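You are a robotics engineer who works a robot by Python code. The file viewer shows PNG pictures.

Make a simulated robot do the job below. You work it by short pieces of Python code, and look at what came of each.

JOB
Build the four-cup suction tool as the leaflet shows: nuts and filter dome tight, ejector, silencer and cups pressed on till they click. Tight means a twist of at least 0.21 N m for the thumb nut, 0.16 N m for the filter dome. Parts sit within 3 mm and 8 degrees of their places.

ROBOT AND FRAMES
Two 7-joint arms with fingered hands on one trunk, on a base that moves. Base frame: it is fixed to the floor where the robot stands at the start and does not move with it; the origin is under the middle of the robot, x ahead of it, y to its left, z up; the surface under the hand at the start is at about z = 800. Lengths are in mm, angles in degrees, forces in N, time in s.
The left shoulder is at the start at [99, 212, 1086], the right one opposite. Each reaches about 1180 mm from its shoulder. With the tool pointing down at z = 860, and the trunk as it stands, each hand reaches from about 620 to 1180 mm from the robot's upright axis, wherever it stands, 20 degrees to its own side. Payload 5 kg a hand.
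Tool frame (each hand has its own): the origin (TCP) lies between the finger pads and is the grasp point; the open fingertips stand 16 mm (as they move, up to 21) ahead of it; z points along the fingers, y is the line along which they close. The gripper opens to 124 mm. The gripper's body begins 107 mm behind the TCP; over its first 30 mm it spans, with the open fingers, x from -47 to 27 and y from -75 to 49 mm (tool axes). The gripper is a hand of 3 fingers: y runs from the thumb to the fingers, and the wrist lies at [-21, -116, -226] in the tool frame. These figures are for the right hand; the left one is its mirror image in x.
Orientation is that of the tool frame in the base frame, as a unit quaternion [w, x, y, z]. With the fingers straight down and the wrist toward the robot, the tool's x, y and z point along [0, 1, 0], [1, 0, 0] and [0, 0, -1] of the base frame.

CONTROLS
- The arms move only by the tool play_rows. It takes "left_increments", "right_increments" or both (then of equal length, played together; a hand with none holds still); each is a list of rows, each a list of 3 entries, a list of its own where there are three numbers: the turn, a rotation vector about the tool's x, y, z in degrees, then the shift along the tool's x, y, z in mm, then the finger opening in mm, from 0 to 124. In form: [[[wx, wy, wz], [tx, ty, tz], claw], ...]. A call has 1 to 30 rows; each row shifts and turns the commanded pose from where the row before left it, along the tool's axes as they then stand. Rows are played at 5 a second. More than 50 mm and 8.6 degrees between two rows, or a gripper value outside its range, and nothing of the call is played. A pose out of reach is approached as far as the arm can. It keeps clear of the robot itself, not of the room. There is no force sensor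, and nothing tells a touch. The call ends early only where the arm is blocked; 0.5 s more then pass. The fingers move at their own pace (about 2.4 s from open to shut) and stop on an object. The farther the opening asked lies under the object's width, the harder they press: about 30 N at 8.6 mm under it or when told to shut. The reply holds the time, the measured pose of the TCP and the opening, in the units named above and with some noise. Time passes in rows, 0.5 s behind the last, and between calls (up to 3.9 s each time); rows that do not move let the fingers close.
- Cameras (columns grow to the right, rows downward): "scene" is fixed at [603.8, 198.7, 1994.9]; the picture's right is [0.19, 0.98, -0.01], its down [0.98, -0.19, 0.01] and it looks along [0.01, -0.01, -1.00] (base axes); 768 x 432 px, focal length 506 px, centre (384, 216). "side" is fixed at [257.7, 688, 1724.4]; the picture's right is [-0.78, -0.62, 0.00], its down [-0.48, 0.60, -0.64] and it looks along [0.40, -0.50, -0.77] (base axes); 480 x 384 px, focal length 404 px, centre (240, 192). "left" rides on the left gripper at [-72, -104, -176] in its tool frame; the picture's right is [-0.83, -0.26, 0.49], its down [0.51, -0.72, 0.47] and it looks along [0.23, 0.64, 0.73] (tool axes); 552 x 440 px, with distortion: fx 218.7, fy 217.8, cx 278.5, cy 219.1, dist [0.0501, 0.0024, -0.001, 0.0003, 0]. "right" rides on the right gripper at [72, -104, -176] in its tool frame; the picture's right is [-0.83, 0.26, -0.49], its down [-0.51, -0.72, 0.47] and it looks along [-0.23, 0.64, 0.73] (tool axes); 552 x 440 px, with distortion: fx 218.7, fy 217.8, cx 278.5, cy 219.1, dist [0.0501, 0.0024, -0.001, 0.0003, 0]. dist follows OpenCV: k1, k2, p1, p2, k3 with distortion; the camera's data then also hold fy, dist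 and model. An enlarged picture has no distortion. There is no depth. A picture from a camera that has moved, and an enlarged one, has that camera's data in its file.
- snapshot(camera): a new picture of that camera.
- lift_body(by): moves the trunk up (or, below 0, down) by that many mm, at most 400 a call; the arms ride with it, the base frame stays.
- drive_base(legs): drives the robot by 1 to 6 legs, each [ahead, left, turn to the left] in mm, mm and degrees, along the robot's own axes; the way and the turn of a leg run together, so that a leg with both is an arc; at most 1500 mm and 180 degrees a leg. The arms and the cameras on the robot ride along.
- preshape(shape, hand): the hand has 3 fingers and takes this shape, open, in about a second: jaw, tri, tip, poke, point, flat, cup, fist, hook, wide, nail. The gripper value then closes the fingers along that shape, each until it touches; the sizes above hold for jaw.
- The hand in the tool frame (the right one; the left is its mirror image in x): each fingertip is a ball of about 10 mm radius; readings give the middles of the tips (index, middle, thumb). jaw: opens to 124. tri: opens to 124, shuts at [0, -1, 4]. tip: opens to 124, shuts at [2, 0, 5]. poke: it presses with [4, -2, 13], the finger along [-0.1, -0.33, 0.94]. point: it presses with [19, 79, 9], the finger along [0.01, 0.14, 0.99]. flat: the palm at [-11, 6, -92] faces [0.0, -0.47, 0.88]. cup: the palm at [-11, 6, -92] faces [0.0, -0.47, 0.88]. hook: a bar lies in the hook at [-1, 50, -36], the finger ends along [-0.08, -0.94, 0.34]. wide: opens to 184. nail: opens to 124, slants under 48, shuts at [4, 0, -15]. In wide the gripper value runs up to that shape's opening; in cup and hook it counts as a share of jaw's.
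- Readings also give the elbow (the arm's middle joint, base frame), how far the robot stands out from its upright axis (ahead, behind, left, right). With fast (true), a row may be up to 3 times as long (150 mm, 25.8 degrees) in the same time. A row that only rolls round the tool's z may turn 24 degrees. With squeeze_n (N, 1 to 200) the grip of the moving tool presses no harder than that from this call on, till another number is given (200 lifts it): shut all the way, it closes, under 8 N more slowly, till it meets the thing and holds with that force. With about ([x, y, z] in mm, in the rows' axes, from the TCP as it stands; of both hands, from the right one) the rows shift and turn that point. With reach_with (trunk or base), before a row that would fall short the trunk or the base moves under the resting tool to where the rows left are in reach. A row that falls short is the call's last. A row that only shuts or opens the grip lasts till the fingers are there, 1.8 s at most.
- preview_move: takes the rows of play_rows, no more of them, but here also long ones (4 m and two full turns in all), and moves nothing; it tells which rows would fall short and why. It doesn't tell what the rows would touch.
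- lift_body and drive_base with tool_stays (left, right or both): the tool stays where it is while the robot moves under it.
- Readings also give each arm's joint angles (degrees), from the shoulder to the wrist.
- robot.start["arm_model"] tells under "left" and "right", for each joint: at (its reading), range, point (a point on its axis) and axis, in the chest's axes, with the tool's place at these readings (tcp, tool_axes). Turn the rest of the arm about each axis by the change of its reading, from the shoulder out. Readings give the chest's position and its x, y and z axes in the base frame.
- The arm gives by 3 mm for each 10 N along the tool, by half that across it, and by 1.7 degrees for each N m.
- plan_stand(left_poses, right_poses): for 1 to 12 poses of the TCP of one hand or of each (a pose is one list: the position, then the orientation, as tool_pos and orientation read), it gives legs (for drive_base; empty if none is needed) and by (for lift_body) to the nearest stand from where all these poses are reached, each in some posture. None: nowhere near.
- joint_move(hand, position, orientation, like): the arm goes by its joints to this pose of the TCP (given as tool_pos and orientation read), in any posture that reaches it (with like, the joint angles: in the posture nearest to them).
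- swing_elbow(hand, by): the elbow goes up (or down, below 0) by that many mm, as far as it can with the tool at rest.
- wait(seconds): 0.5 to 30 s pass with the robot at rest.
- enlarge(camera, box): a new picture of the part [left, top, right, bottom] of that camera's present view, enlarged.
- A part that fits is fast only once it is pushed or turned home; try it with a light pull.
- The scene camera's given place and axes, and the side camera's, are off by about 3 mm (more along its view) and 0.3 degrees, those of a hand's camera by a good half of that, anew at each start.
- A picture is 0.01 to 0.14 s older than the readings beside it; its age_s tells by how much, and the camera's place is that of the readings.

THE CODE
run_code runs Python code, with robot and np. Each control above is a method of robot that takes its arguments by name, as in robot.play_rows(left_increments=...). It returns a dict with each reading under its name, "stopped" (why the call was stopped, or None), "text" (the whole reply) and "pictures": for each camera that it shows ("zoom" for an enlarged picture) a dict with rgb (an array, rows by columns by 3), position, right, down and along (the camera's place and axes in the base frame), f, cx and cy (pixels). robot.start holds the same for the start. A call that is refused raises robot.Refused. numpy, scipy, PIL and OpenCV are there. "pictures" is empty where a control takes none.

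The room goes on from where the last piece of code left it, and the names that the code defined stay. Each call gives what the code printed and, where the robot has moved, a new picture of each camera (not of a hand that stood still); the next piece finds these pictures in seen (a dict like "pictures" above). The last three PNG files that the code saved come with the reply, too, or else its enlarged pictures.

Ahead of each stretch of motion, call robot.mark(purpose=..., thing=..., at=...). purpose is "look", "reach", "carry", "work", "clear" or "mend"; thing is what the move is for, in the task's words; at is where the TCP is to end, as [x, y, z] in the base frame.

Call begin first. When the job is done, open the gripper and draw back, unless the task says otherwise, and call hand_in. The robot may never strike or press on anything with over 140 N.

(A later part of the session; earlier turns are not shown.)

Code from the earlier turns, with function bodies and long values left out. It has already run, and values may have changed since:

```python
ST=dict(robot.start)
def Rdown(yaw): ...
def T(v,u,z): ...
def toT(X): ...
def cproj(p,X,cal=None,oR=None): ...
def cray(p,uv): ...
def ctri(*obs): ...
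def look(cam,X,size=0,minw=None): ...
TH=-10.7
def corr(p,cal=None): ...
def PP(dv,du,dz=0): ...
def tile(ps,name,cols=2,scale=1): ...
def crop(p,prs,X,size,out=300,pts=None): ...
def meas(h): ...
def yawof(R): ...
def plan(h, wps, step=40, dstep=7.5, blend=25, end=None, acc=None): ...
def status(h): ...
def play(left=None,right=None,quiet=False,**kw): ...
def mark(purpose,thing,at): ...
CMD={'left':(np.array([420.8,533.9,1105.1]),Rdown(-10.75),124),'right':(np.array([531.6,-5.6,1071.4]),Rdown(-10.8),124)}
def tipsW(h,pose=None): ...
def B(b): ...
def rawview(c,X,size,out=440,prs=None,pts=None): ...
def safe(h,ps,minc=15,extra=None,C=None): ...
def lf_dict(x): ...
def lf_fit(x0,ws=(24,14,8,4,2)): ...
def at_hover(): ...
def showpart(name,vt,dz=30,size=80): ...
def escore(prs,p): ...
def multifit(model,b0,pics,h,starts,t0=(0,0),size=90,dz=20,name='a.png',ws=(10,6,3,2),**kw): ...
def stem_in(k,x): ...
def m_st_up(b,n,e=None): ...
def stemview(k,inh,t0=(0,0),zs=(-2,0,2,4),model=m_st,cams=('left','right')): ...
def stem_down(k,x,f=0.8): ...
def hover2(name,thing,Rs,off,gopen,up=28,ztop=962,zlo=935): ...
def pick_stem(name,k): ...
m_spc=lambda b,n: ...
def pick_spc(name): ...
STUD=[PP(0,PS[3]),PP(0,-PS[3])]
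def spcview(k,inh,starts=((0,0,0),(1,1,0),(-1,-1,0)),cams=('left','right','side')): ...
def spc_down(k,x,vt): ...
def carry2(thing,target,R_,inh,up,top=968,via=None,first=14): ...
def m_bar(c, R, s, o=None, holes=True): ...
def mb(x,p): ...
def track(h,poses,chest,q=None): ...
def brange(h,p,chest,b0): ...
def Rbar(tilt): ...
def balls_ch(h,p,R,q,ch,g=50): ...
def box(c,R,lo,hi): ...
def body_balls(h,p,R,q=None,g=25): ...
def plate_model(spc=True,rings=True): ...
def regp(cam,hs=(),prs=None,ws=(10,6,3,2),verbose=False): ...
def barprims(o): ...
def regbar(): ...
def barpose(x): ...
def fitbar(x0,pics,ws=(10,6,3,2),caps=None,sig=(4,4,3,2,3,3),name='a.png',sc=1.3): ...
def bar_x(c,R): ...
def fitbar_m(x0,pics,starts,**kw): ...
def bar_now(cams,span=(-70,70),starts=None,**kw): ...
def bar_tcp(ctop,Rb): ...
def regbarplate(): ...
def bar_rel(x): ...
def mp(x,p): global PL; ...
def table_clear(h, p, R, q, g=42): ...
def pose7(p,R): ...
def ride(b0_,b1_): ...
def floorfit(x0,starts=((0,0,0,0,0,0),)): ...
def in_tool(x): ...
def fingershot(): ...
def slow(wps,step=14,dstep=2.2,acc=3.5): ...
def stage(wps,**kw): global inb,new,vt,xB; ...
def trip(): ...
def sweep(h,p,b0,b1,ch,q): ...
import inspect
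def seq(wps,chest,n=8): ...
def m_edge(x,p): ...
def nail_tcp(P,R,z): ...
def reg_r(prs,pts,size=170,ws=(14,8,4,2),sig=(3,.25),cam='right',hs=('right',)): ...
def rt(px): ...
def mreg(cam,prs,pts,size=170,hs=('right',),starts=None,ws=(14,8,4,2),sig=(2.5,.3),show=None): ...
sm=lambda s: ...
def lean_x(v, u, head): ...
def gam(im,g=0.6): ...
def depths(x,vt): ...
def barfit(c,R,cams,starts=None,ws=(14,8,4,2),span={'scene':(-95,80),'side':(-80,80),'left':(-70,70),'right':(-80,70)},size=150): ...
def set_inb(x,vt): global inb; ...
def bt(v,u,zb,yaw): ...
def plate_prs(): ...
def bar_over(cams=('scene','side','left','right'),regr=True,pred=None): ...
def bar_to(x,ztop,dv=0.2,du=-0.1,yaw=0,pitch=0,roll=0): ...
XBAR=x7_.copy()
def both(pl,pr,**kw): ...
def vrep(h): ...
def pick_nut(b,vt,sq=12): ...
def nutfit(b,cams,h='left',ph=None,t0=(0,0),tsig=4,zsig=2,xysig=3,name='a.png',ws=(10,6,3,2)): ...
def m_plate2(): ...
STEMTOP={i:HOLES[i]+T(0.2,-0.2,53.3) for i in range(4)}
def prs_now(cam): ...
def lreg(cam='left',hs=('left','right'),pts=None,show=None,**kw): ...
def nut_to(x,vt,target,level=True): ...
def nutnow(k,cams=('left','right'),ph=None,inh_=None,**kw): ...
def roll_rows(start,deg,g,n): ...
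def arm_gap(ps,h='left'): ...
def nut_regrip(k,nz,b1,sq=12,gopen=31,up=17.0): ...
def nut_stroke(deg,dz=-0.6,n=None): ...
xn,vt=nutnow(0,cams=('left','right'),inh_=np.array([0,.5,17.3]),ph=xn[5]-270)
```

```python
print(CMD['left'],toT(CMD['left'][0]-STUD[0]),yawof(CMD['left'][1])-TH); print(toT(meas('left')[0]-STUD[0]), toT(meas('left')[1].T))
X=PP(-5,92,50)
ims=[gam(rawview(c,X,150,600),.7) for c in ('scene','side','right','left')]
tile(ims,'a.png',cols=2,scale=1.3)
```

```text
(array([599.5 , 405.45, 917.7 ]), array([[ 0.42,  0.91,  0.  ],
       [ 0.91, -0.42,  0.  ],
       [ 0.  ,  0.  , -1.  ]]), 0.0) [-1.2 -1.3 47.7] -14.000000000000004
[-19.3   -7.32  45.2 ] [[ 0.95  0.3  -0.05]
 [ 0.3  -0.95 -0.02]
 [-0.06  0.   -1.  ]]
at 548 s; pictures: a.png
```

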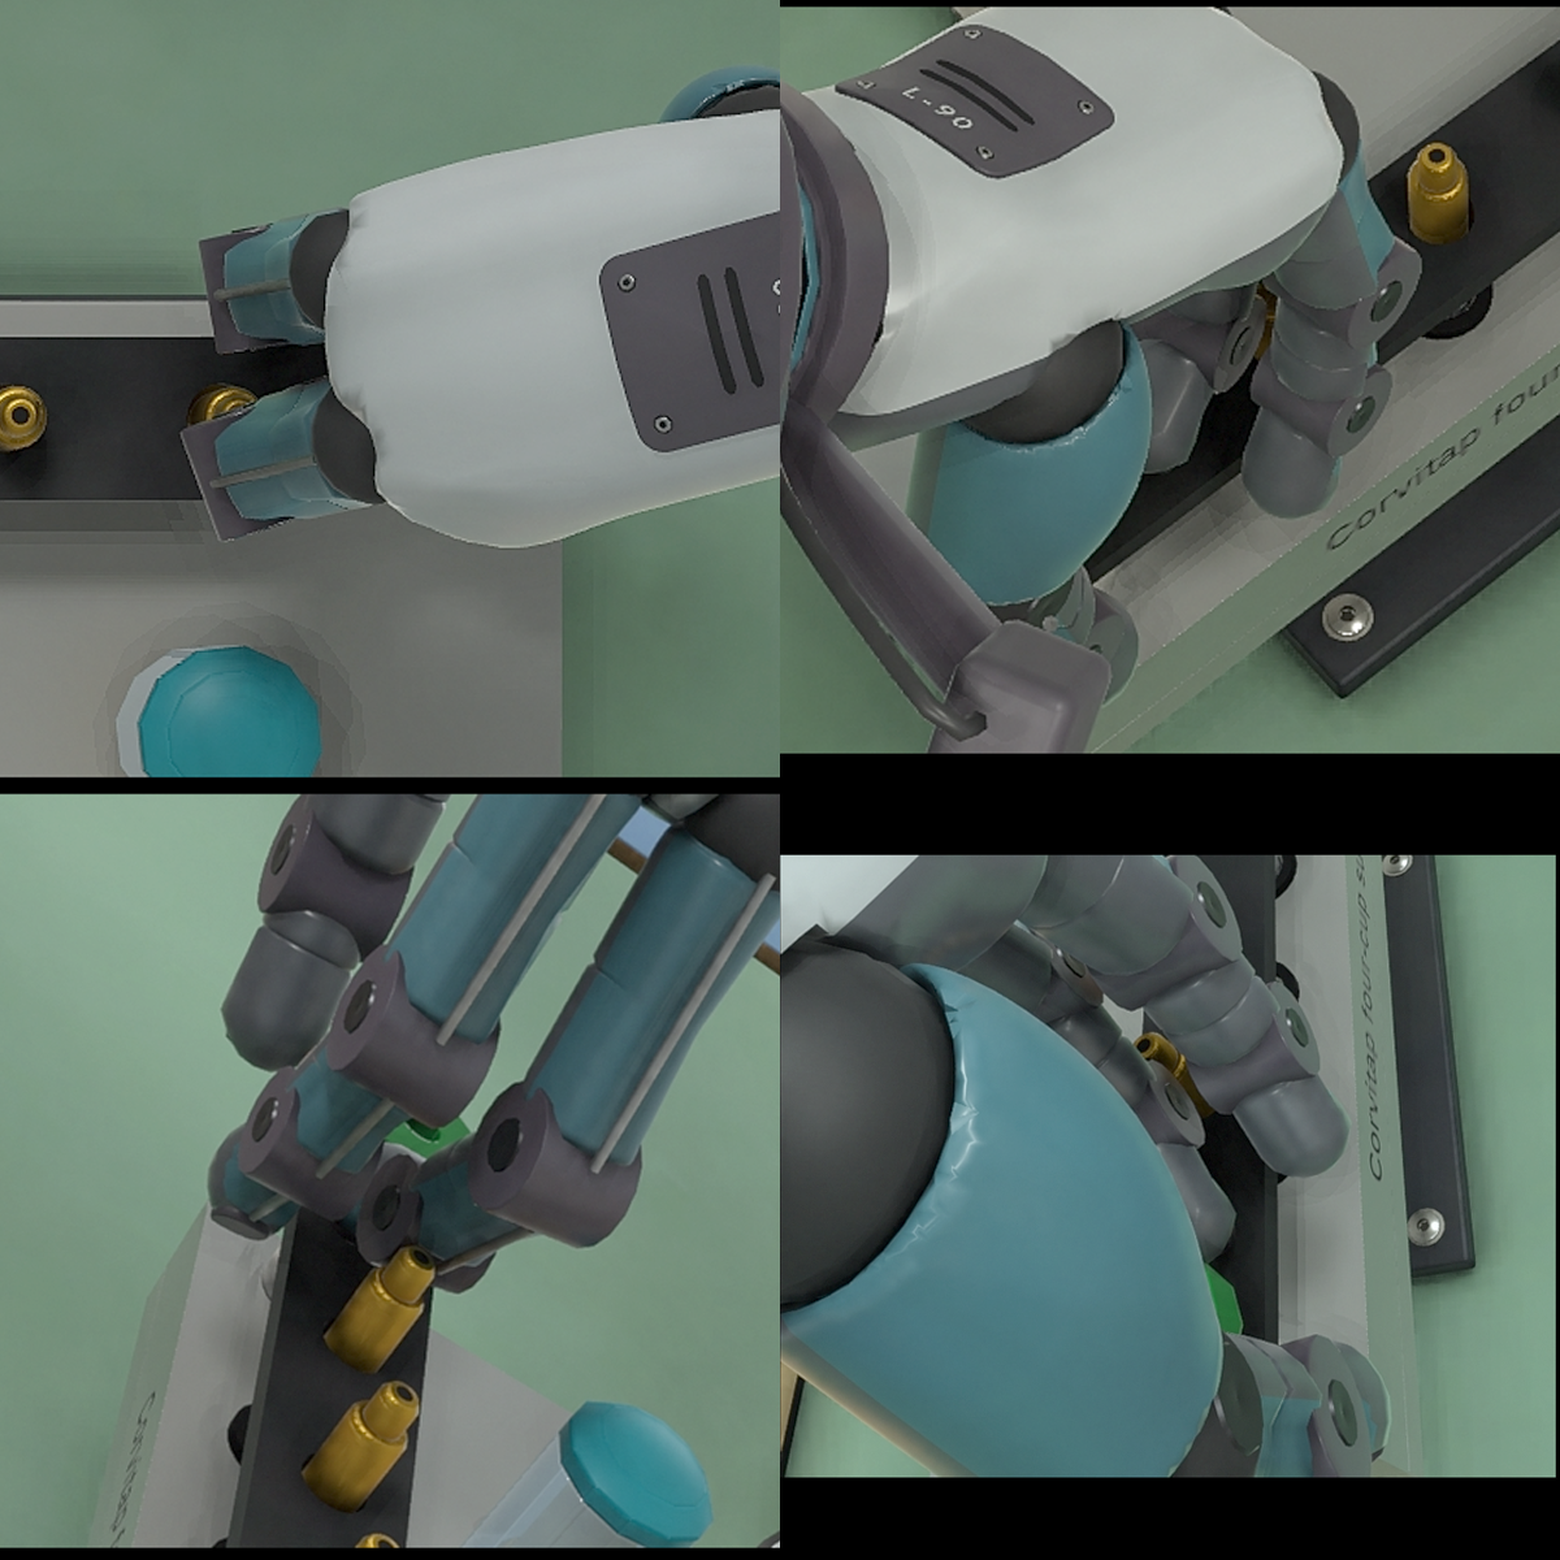

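```python
p,R=meas('left'); CMD['left']=(p.copy(),R.copy(),31.)
lreg('right',starts=[np.zeros(3),np.array([0,0,-2.])])
g=mreg('left',prs_now('left'),[PP(0,-70,10),PP(0,0,10),PP(-10,85,10)],size=170,hs=('left',),ws=(14,8,4,2)); vt=vrep('left')
X=PP(2,76,55); KP={c:look(c,X,60) for c in ('left','right','side','scene')}
pts=[STEMTOP[0],STUD[0]+[0,0,45.9]]+list(tipsW('left',vt))
tile([gam(crop(KP[c],None,X,70,700,pts=pts),.65) for c in KP],'a.png',cols=2)
print(toT(tipsW('left',vt)-STUD[0]))
```

```text
right scores [776, 776] adj [ 0.2  -1.76 -1.03 -0.2  -0.35  0.21]
   left scores [256, 255, 255, 255, 254, 254, 254] adj [ 1.03 -0.9   0.6   0.09 -0.03  0.23]
  left vt-cmd [-4.81 -0.32  0.26] rot [-0.1  -0.73  0.25]
[[-27.98 -33.74  40.8 ]
 [ -3.41 -20.32  42.39]
 [-32.2   17.77  42.34]]
at 548 s; pictures: a.png
```

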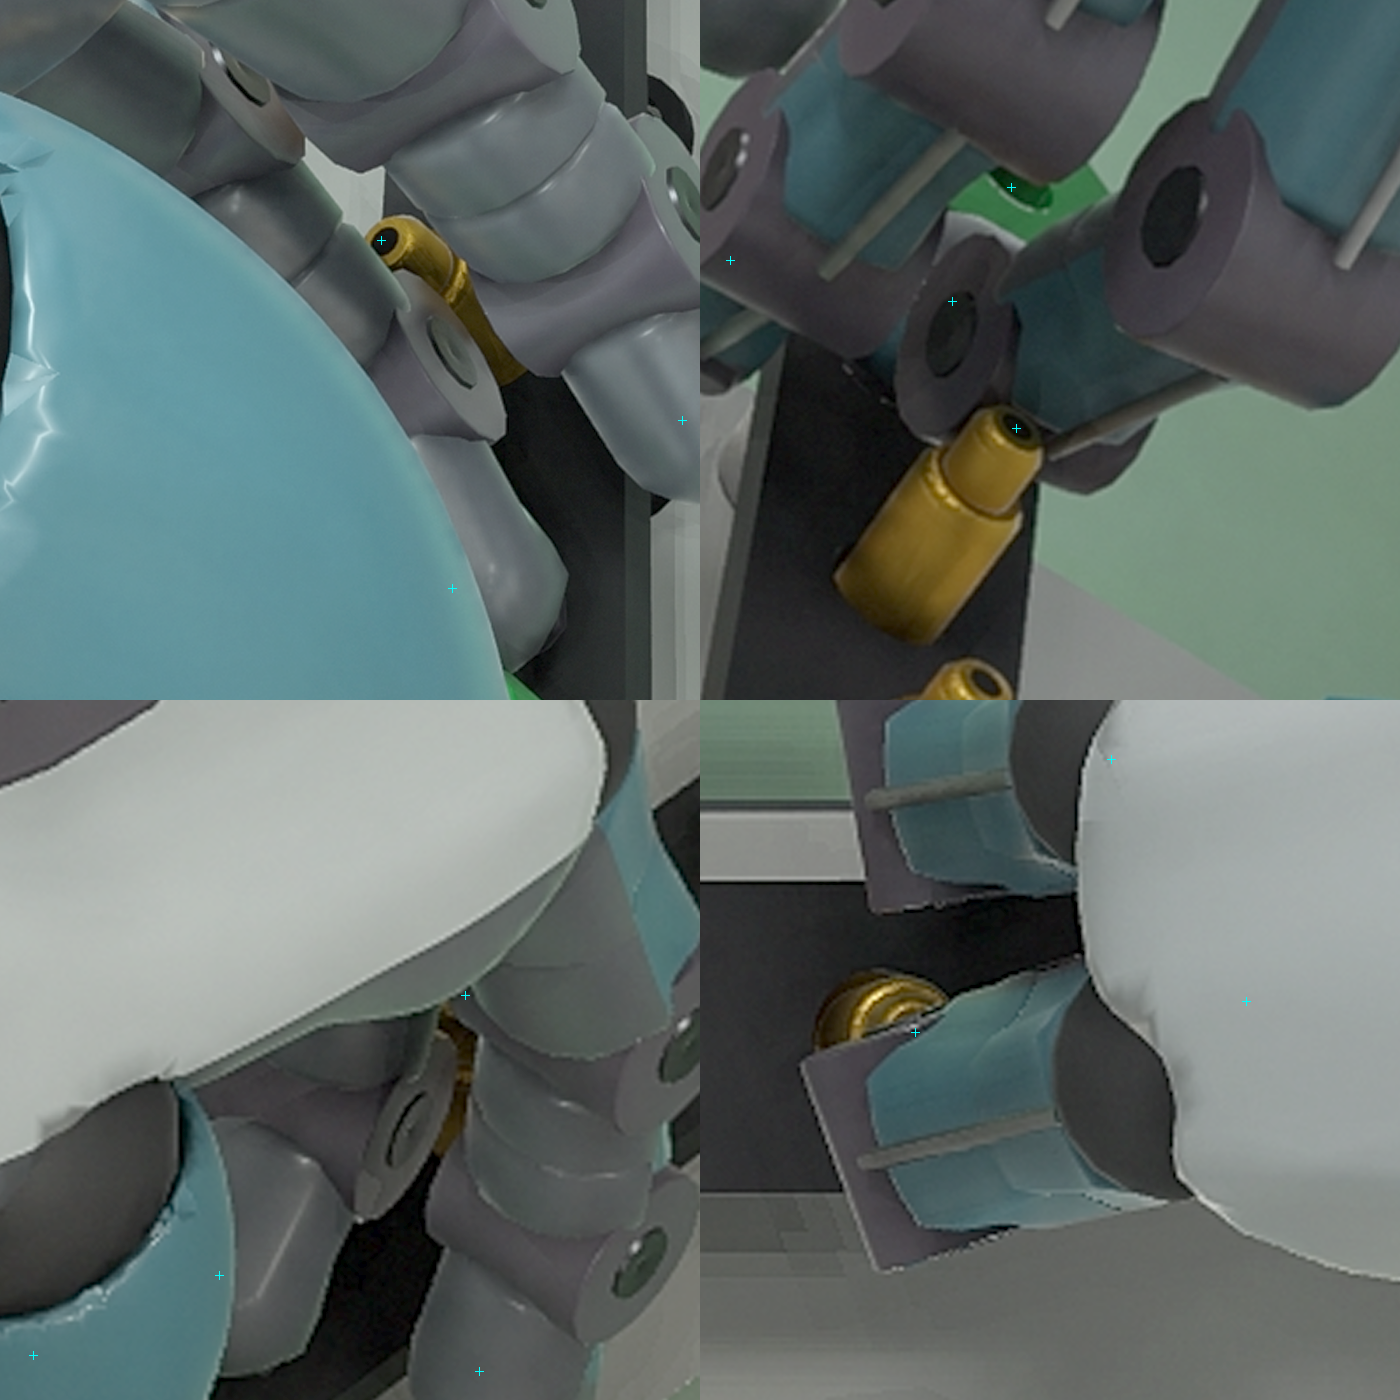

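```python
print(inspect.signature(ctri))
def unc(p,X,size,out,px):
    oR=corr(p); uv=cproj(p,X); d=(np.asarray(X)-oR[0])@oR[1][2]; w=size*p['f']/d; return np.array(px,float)*w/out+uv-w/2
def tri_px(obs):
    A=np.zeros((3,3)); b=np.zeros(3); L=[]
    for p,uv in obs:
        o=corr(p)[0]; d=np.ravel(cray(p,uv)[1] if isinstance(cray(p,uv),tuple) else cray(p,uv)); d=d/np.linalg.norm(d); M=np.eye(3)-np.outer(d,d); A+=M; b+=M@o; L.append((o,M))
    X_=np.linalg.solve(A,b); return X_,[round(float(np.linalg.norm(M@(X_-o))),2) for o,M in L]
K,res=tri_px([(KP['left'],unc(KP['left'],X,70,700,(452,352))),(KP['right'],unc(KP['right'],X,70,700,(951-700,334))),(KP['side'],unc(KP['side'],X,70,700,(408,1128-700)))])
print('middle DIP inner face centre',toT(K-STUD[0]),res,'tool',vt[1].T@(K-vt[0]))
K2,res=tri_px([(KP['right'],unc(KP['right'],X,70,700,(730-700,160))),(KP['side'],unc(KP['side'],X,70,700,(640,1262-700)))])
print('index DIP outer face centre',toT(K2-STUD[0]),res,'tool',vt[1].T@(K2-vt[0]),ST['left_fingertips'])
print('nipple in tool',vt[1].T@(STEMTOP[0]-vt[0]),'nut top in tool',vt[1].T@(STUD[0]+[0,0,45.9]-vt[0]))
x8_=barfit(*barpose(XBAR),['scene','side'],starts=[np.zeros(6)]); bar_rel(x8_)
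```

```text
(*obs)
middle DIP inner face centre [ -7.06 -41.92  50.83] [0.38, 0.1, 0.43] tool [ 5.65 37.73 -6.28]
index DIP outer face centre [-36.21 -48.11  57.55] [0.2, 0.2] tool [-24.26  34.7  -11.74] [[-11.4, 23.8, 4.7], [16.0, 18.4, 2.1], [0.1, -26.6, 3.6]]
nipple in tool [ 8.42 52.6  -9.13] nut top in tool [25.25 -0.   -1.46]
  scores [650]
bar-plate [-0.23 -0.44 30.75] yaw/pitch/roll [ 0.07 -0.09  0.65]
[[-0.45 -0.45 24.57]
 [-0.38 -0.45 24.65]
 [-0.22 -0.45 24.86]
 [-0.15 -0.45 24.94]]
at 548 s; pictures: a.png
```

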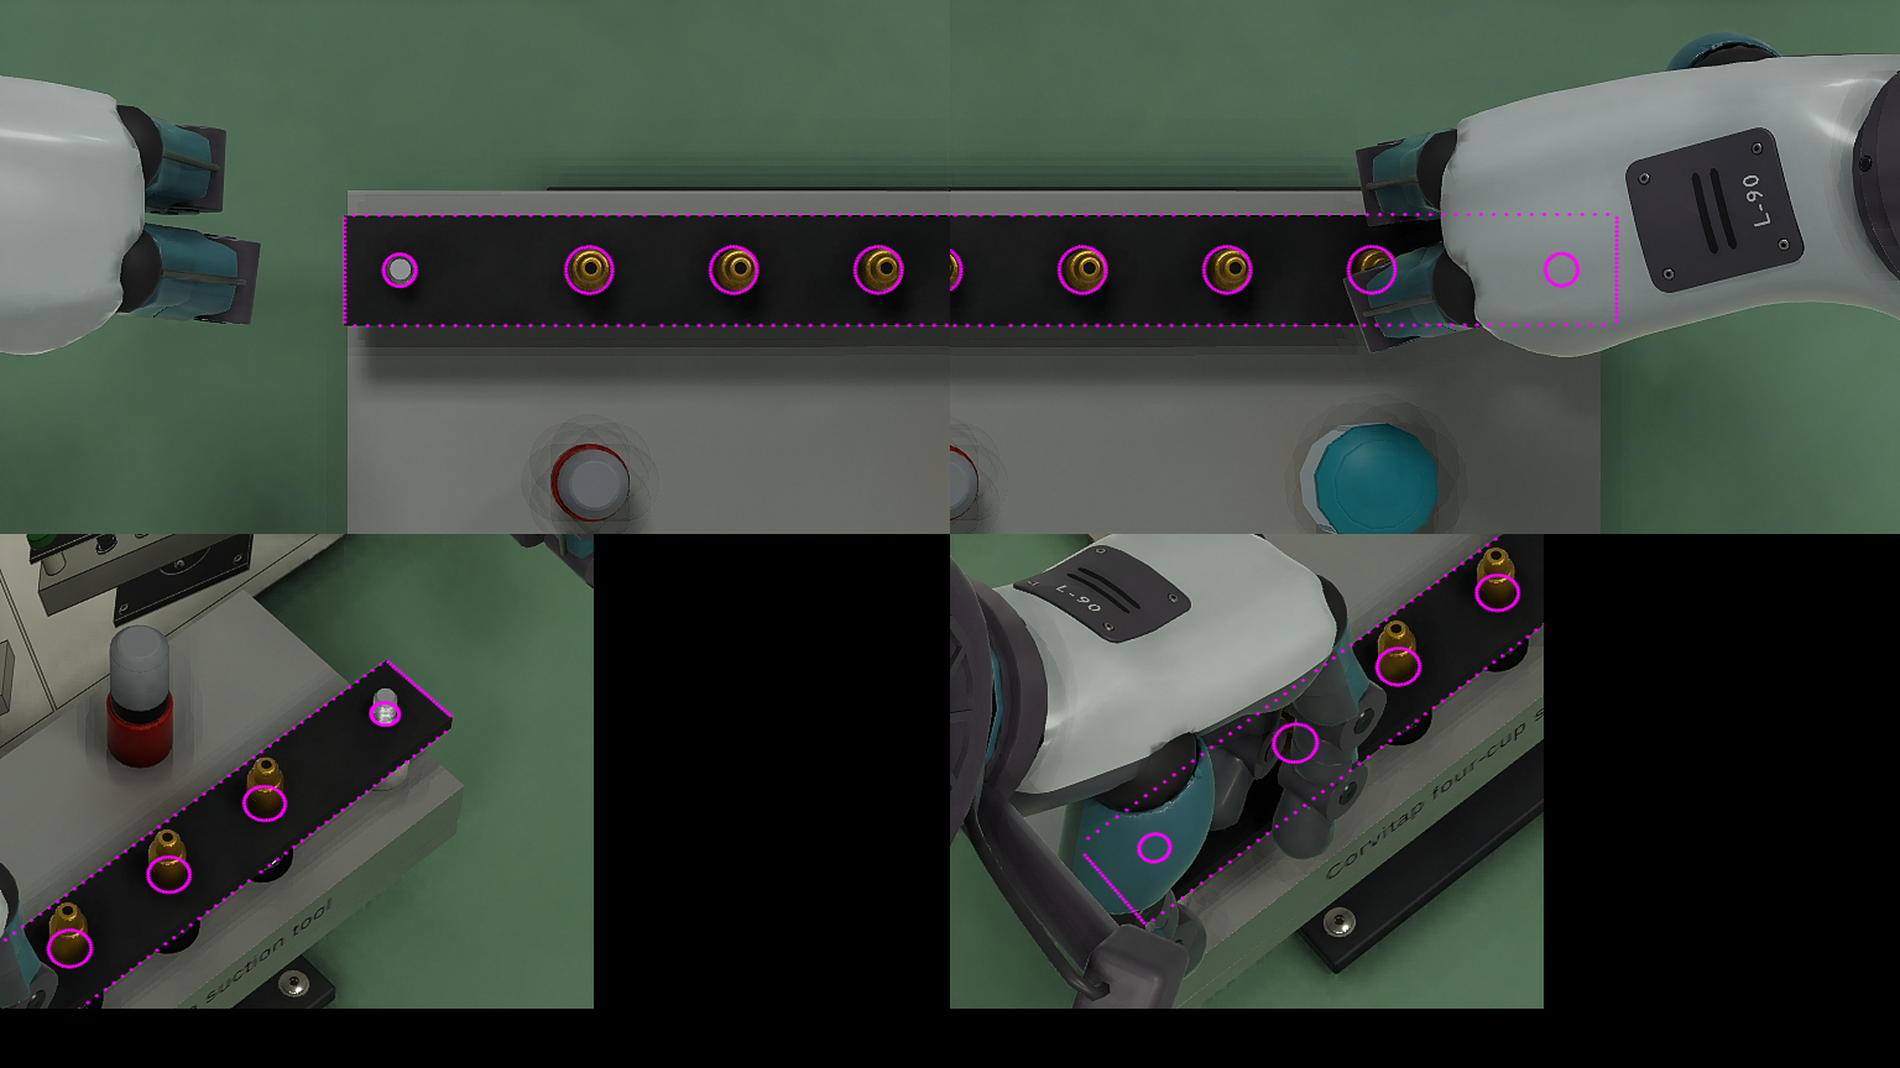

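```python
c0,R0_,_=CMD['left']
mark('mend','thumb nut',c0+[0,0,24])
play(left=[(c0+[0,0,z],R0_,31.) for z in (1.5,4,7.5,12,17,21.5,24)])
lreg('right',starts=[np.zeros(3),np.array([0,0,-2.])])
g=mreg('left',prs_now('left'),[PP(0,-70,10),PP(0,0,10),PP(-10,85,10)],size=170,hs=('left',),ws=(14,8,4,2)); vt=vrep('left')
print(toT(vt[0]-STUD[0]),toT(meas('left')[0]-STUD[0]))
X=PP(0,92,48); pts=[STEMTOP[0],STUD[0]+[0,0,45.9]]+list(tipsW('left',vt))
tile([gam(rawview(c,X,120,600,pts=pts),.7) for c in ('scene','side','right','left')],'a.png',cols=2,scale=1.2)
```

```text
left t549.7 pos [577.  405.3 935.8] yaw -83.0 err [-3.6  2.4 -3.4] [ 0.24 -0.1   0.34] w 30.8 tips [[-11.6, 24.5, 5.0], [12.5, 25.5, 4.7], [0.1, -26.6, 3.6]] q [-23, 119, 64, 122, 117, -51, -20]
   right scores [770, 768] adj [-0.11 -2.44 -1.74 -0.12 -0.33  0.24]
   left scores [224, 224, 224, 224, 224, 224, 224] adj [ 1.34 -0.54  0.79  0.17 -0.01  0.21]
  left vt-cmd [-4.74  1.31 -2.4 ] rot [ 0.16 -0.43  0.44]
[-24.04  -6.01  66.8 ] [-23.28  -5.63  65.8 ]
at 550 s; pictures: scene, left, side, a.png
```

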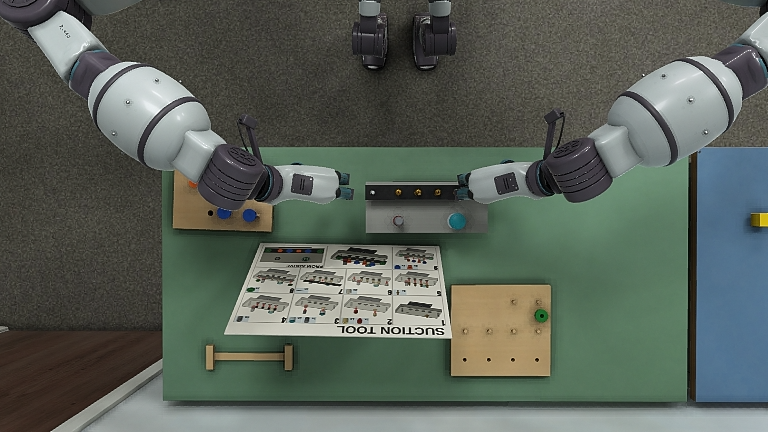

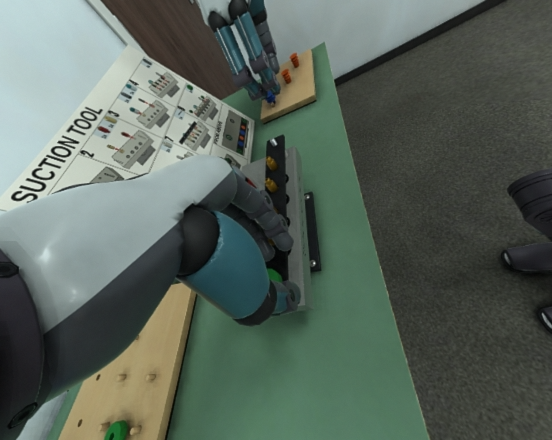

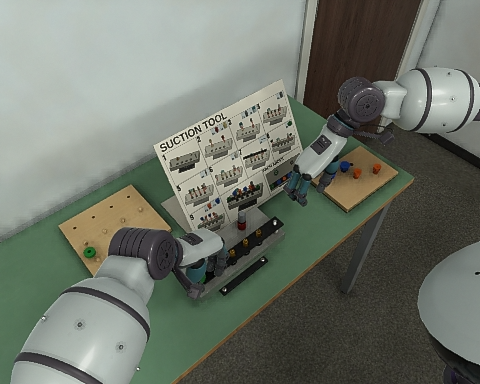

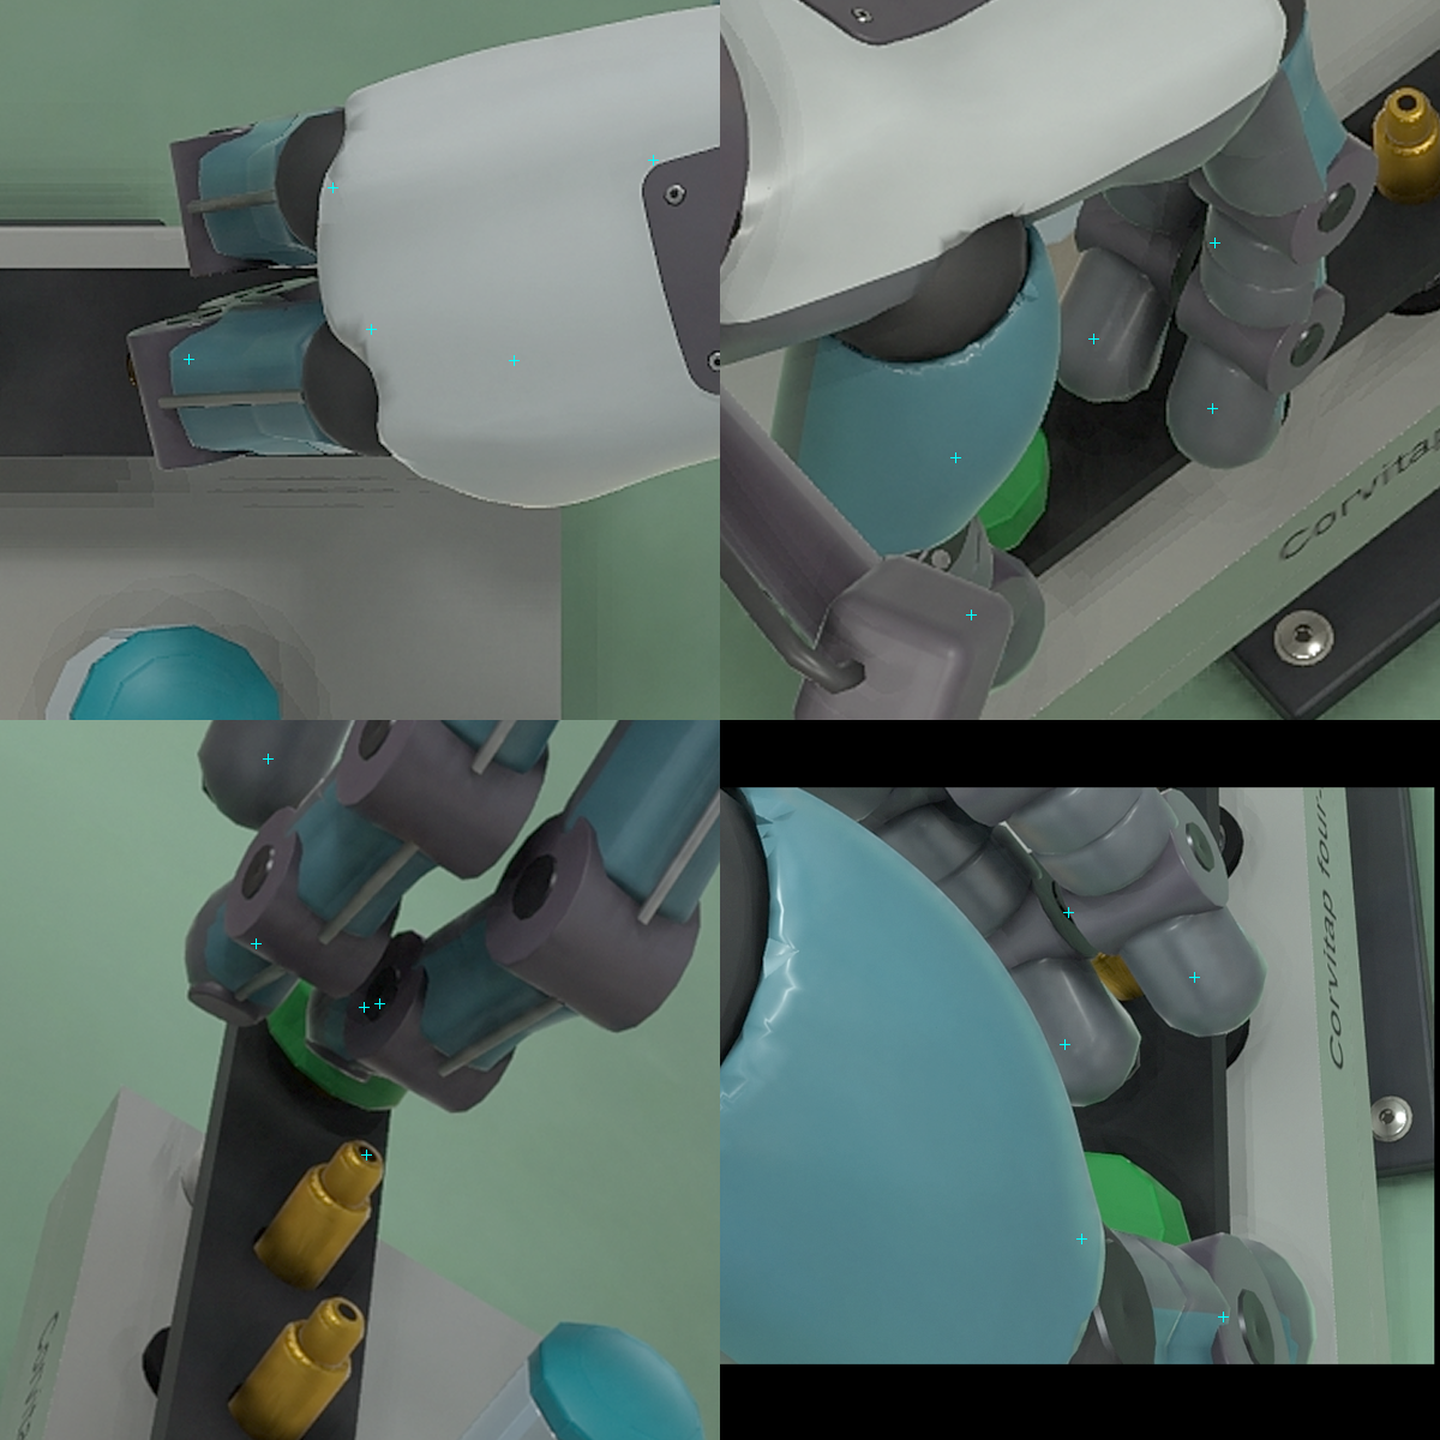

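```python
CMD['left']=(vt[0].copy(),vt[1].copy(),31.)
ps=plan('left',[(STUD[0]+[0,0,67],B(-30),31),(STUD[0]+[0,0,66],B(35),31),(STUD[0]+[0,0,58],B(50),31)],step=8,dstep=7.8,blend=3,end=3)
print([(toT(p-STUD[0]).round().tolist(),round(yawof(R)-TH)) for p,R,_ in ps]); safe('left',ps)
mark('reach','thumb nut',STUD[0]+[0,0,48]); play(left=ps)
lreg('left',starts=[np.zeros(3),np.array([1.5,0,1]),np.array([-1.5,0,1]),np.array([0,-2,1.])]); vt=vrep('left')
xn1=nutfit(STUD[0]+T(-.2,-.2,30.9),('left','right'),ph=None,tsig=1,zsig=.7,xysig=.7); print(toT(xn1[:3]-STUD[0]),xn1[3:],xn1[5]%30,'was',xn[5]%30)
```

```text
[([-20.0, -5.0, 67.0], -65), ([-15.0, -4.0, 67.0], -57), ([-11.0, -3.0, 67.0], -49), ([-7.0, -2.0, 67.0], -42), ([-2.0, -1.0, 67.0], -34), ([0.0, 0.0, 67.0], -26), ([0.0, 0.0, 67.0], -19), ([0.0, 0.0, 67.0], -11), ([0.0, 0.0, 67.0], -3), ([0.0, 0.0, 66.0], 4), ([0.0, 0.0, 66.0], 12), ([0.0, 0.0, 66.0], 20), ([0.0, 0.0, 66.0], 28), ([0.0, 0.0, 66.0], 35), ([0.0, 0.0, 62.0], 43), ([0.0, 0.0, 58.0], 50)]
  n 16 clear (np.float64(146.4), 5, 3) | every row is in reach left fingertips at the last pose, as now bent (base frame): [[629.0, 413.0, 922.0], [615
left t553.3 pos [601.1 405.7 927.6] yaw 39.3 err [ 0.18 -0.81 -0.4 ] [0.2  0.16 0.03] w 30.8 tips [[-11.6, 24.5, 5.0], [12.5, 25.5, 4.7], [0.1, -26.6, 3.6]] q [-16, 142, 59, 129, 82, -93, 134]
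   left scores [1312, 1312, 1312, 1312] adj [-0.61 -0.6  -0.41 -0.13  0.03  0.14]
  left vt-cmd [-0.   -1.13  1.05] rot [0.33 0.29 0.06]
  score 0.48
[ 0.05 -0.1  32.32] [ 0.4  -0.01 20.94] 20.940042048497258 was 24.17339418376855
at 553 s; pictures: scene, left, side, a.png
```

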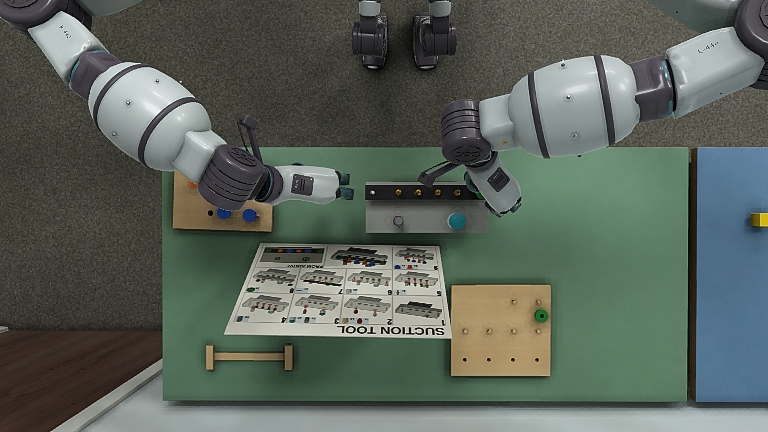

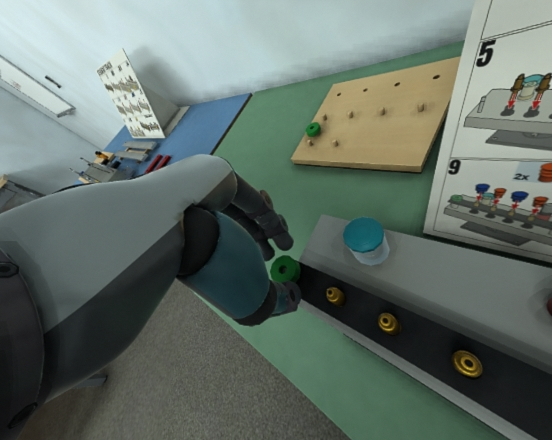

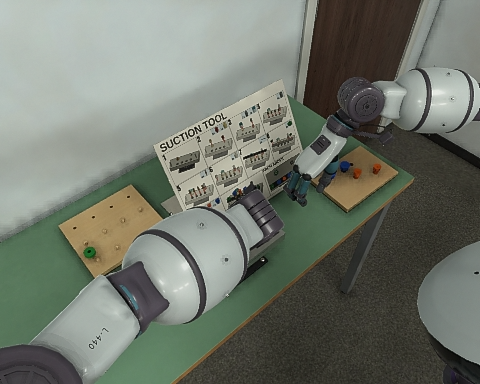

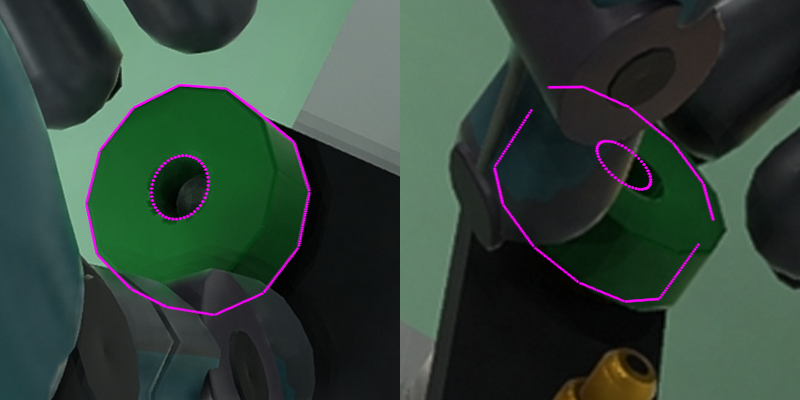

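```python
lreg('right',starts=[np.zeros(3),np.array([0,0,-2.])])
xn1=nutfit(STUD[0]+T(-.2,-.2,31.3),('left','right'),ph=21,tsig=1,zsig=1.5,xysig=1); print(toT(xn1[:3]-STUD[0]),xn1[3:],xn1[5]%30,'was',xn[5]%30)
```

```text
right scores [804, 801] adj [-0.21 -2.37 -1.61 -0.17 -0.35  0.23]
  score 0.62
[-0.06  0.04 32.09] [ 0.33  0.47 20.79] 20.7938007695851 was 24.17339418376855
at 553 s; pictures: a.png
```

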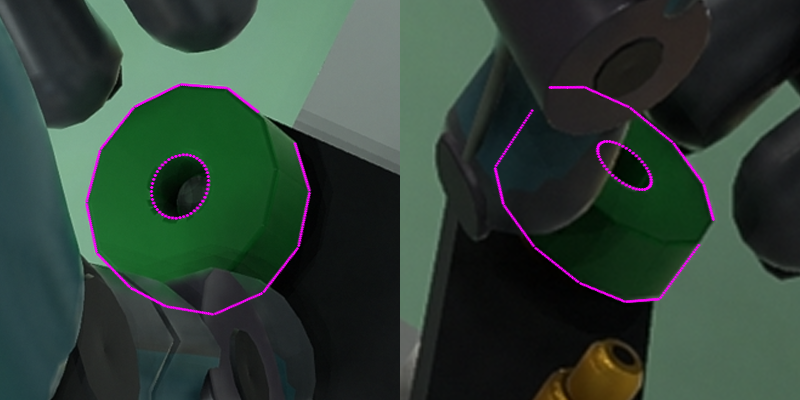

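```python
c0,R0_,_=CMD['left']; ELT=toT(vt[0]-c0)*[1,1,0.7]; print(ELT)
p1_=STUD[0]+[0,0,32.0+17.3]-T(*ELT)
play(left=[(c0+(p1_-c0)*s,R0_,31.) for s in (.3,.65,.9,1)]+[(p1_,R0_,0.)],squeeze_n=16,quiet=True)
mark('work','thumb nut',p1_)
nut_stroke(120,dz=-0.4)
xn,vt=nutnow(0,cams=('left','right'),inh_=np.array([0,.3,17.3]),ph=xn1[5]-120)
```

```text
[-0.   -1.13  0.73]
left t559.5 pos [601.1 406.7 917.4] yaw -80.8 err [-0.03 -0.92 -0.77] [-0.12  0.1  -0.12] w 18.6 tips [[-12.0, 17.9, 6.0], [12.5, 17.3, 3.6], [0.4, -20.4, 3.1]] q [-22, 119, 60, 122, 114, -46, -20]
   left scores [343, 342, 341, 341] adj [ 1.98 -1.32  0.37  0.04  0.03  0.26]
  left vt-cmd [-0.22 -0.32  0.49] rot [-0.37 -0.15 -0.17]
   right scores [727, 724] adj [ 0.37 -2.14 -1.2  -0.05 -0.41  0.34]
  score 0.57
  nut-stud [ 0.21  0.69 31.73] tilt [-0.63 -0.37] ph 25.0 ph-yaw 15.9 in tool [ 0.33  0.15 16.93]
at 560 s; pictures: scene, left, side, a.png
```

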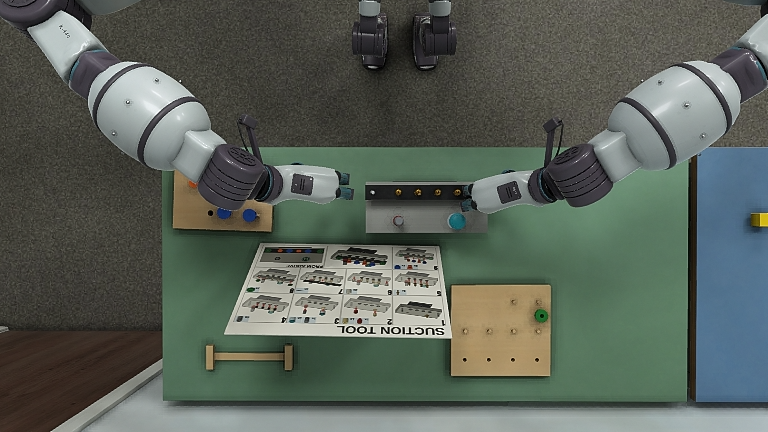

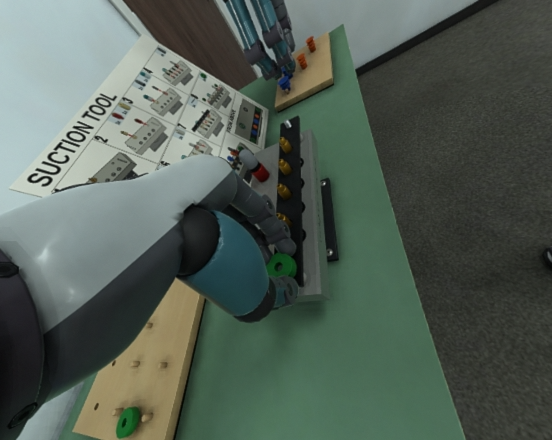

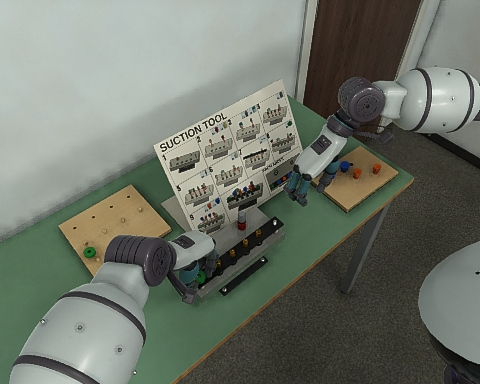

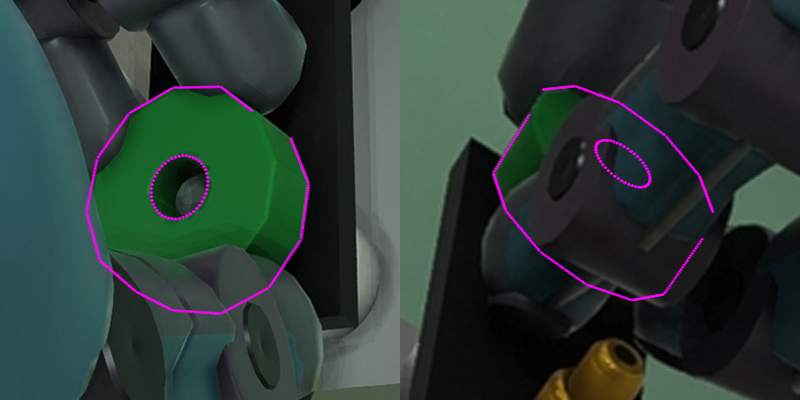

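```python
nut_stroke(120,dz=-0.2)
xp_=xn; xn,vt=nutnow(0,cams=('left','right'),inh_=np.array([0.3,.2,17.]),ph=xn[5]-120)
tile([gam(rawview('right',STUD[0]+[0,0,33],40,600),.55),gam(rawview('side',STUD[0]+[0,0,33],60,600),.55)],'b.png')
```

```text
left t562.9 pos [602.6 407.8 916.7] yaw 158.8 err [ 1.47  0.18 -1.27] [ 0.09  0.48 -0.49] w 18.1 tips [[-12.4, 16.7, 4.7], [13.3, 16.5, 5.8], [0.6, -21.3, 3.7]] q [-38, 142, 77, 100, 130, -108, -127]
   left scores [752, 752, 752, 752] adj [-0.54 -1.07  1.25 -0.01 -0.11  0.04]
  left vt-cmd [ 0.2  -0.7  -0.02] rot [-0.01  0.63 -0.24]
   right scores [713, 712] adj [ 0.18 -2.52 -0.92 -0.11 -0.19  0.34]
  score 0.66
  nut-stud [ 0.29 -0.18 31.12] tilt [-0.51  0.8 ] ph 25.8 ph-yaw 16.8 in tool [ 0.51 -0.37 16.83]
at 563 s; pictures: scene, left, side, a.png, b.png
```

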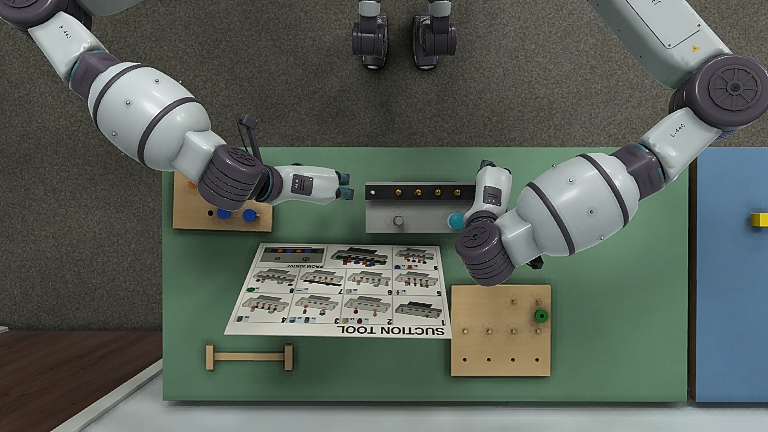

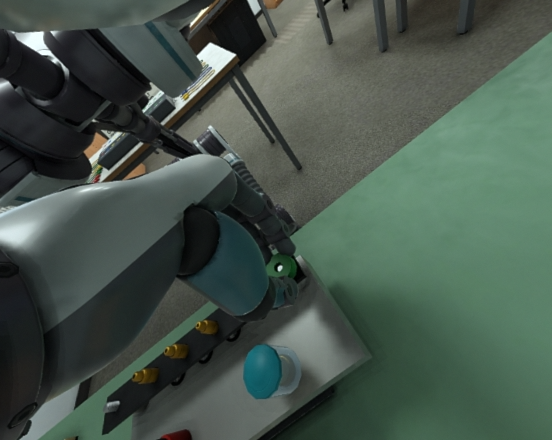

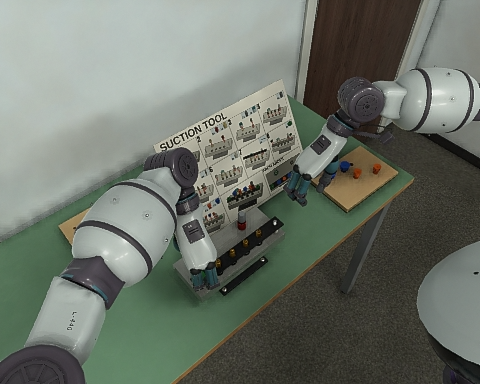

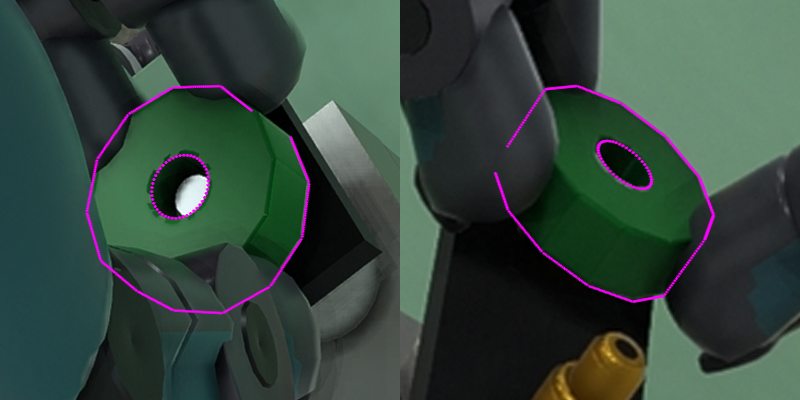

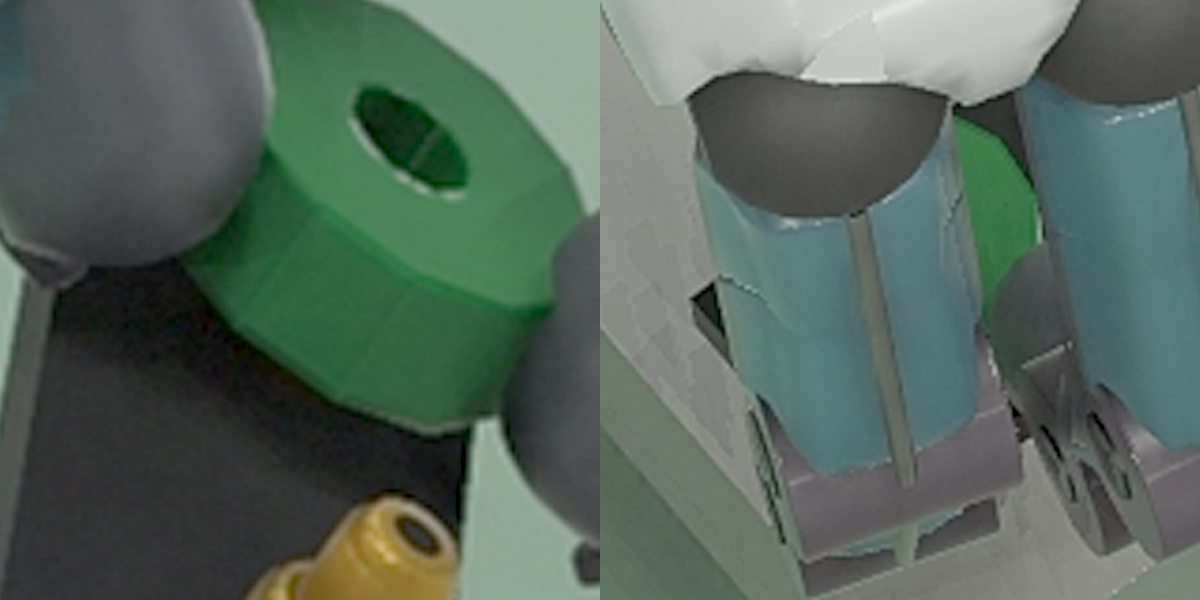

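```python
def nut_regrip(k,nz,b1,sq=16,gopen=31,up=17.2,lift=16,close=True):
    c0,R0_,_=CMD['left']; p1=STUD[k]+[0,0,nz+up]-T(*ELT); y0=yawof(R0_); b0=((y0-TH)-b1)%360-360+b1; ph=p1+[0,0,lift]
    ps=[(c0,R0_,gopen)]+[(c0+(ph-c0)*s,Rdown(y0+a),gopen) for s,a in ((.3,3),(.7,10),(1,18.4))]
    rest=b1-b0-18.4-19; n=int(np.ceil(rest/16))+1; w=np.ones(n); w[0]=w[-1]=.7; s=np.cumsum(w)/w.sum()
    ps+=[(ph,Rdown(y0+18.4+rest*t),gopen) for t in s]
    ps+=[(ph+(p1-ph)*s,B(b1-a),gopen) for s,a in ((.25,10.6),(.6,4),(.87,.8),(1,0))]
    if close: ps.append((p1,B(b1),0.))
    safe('left',ps); return play(left=ps,squeeze_n=sq,quiet=True)
ELT=np.array([0.0,-0.8,0.4])
nut_regrip(0,31.1,50); status('left')
nut_stroke(120,dz=-0.2)
xp_=xn; xn,vt=nutnow(0,cams=('left','right'),inh_=np.array([0.3,.2,17.]),ph=xn[5]-120)
```

```text
n 23 clear (np.float64(121.4), 0, 14) | every row is in reach left fingertips at the last pose, as now bent (base frame): [[623.0, 409.0, 912.0], [607
left t569.7 pos [599.9 406.5 916.6] yaw 39.1 err [-1.17 -0.79 -1.3 ] [-0.01  0.26 -0.23] w 21.6 tips [[-13.4, 18.5, 5.2], [12.4, 18.9, 3.7], [0.0, -21.7, 2.6]] q [-16, 143, 57, 130, 81, -92, 135]
left t573.2 pos [602.9 408.1 916.6] yaw -80.9 err [ 1.83  0.81 -1.1 ] [-0.11 -0.01 -0.24] w 21.1 tips [[-13.4, 18.5, 5.2], [11.3, 17.9, 4.6], [-0.8, -21.9, 3.0]] q [-22, 119, 60, 122, 114, -46, -20]
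   left scores [327, 326, 326, 326] adj [ 0.53 -1.3   0.4  -0.   -0.02  0.15]
  left vt-cmd [0.69 0.09 0.64] rot [-0.13 -0.22 -0.15]
   right scores [740, 738] adj [ 0.13 -1.97 -0.77 -0.05 -0.4   0.4 ]
  score 0.64
  nut-stud [ 0.1   0.04 31.12] tilt [-0.52 -0.48] ph 0.2 ph-yaw 21.1 in tool [-0.9   0.55 17.22]
at 573 s; pictures: scene, left, side, a.png
```

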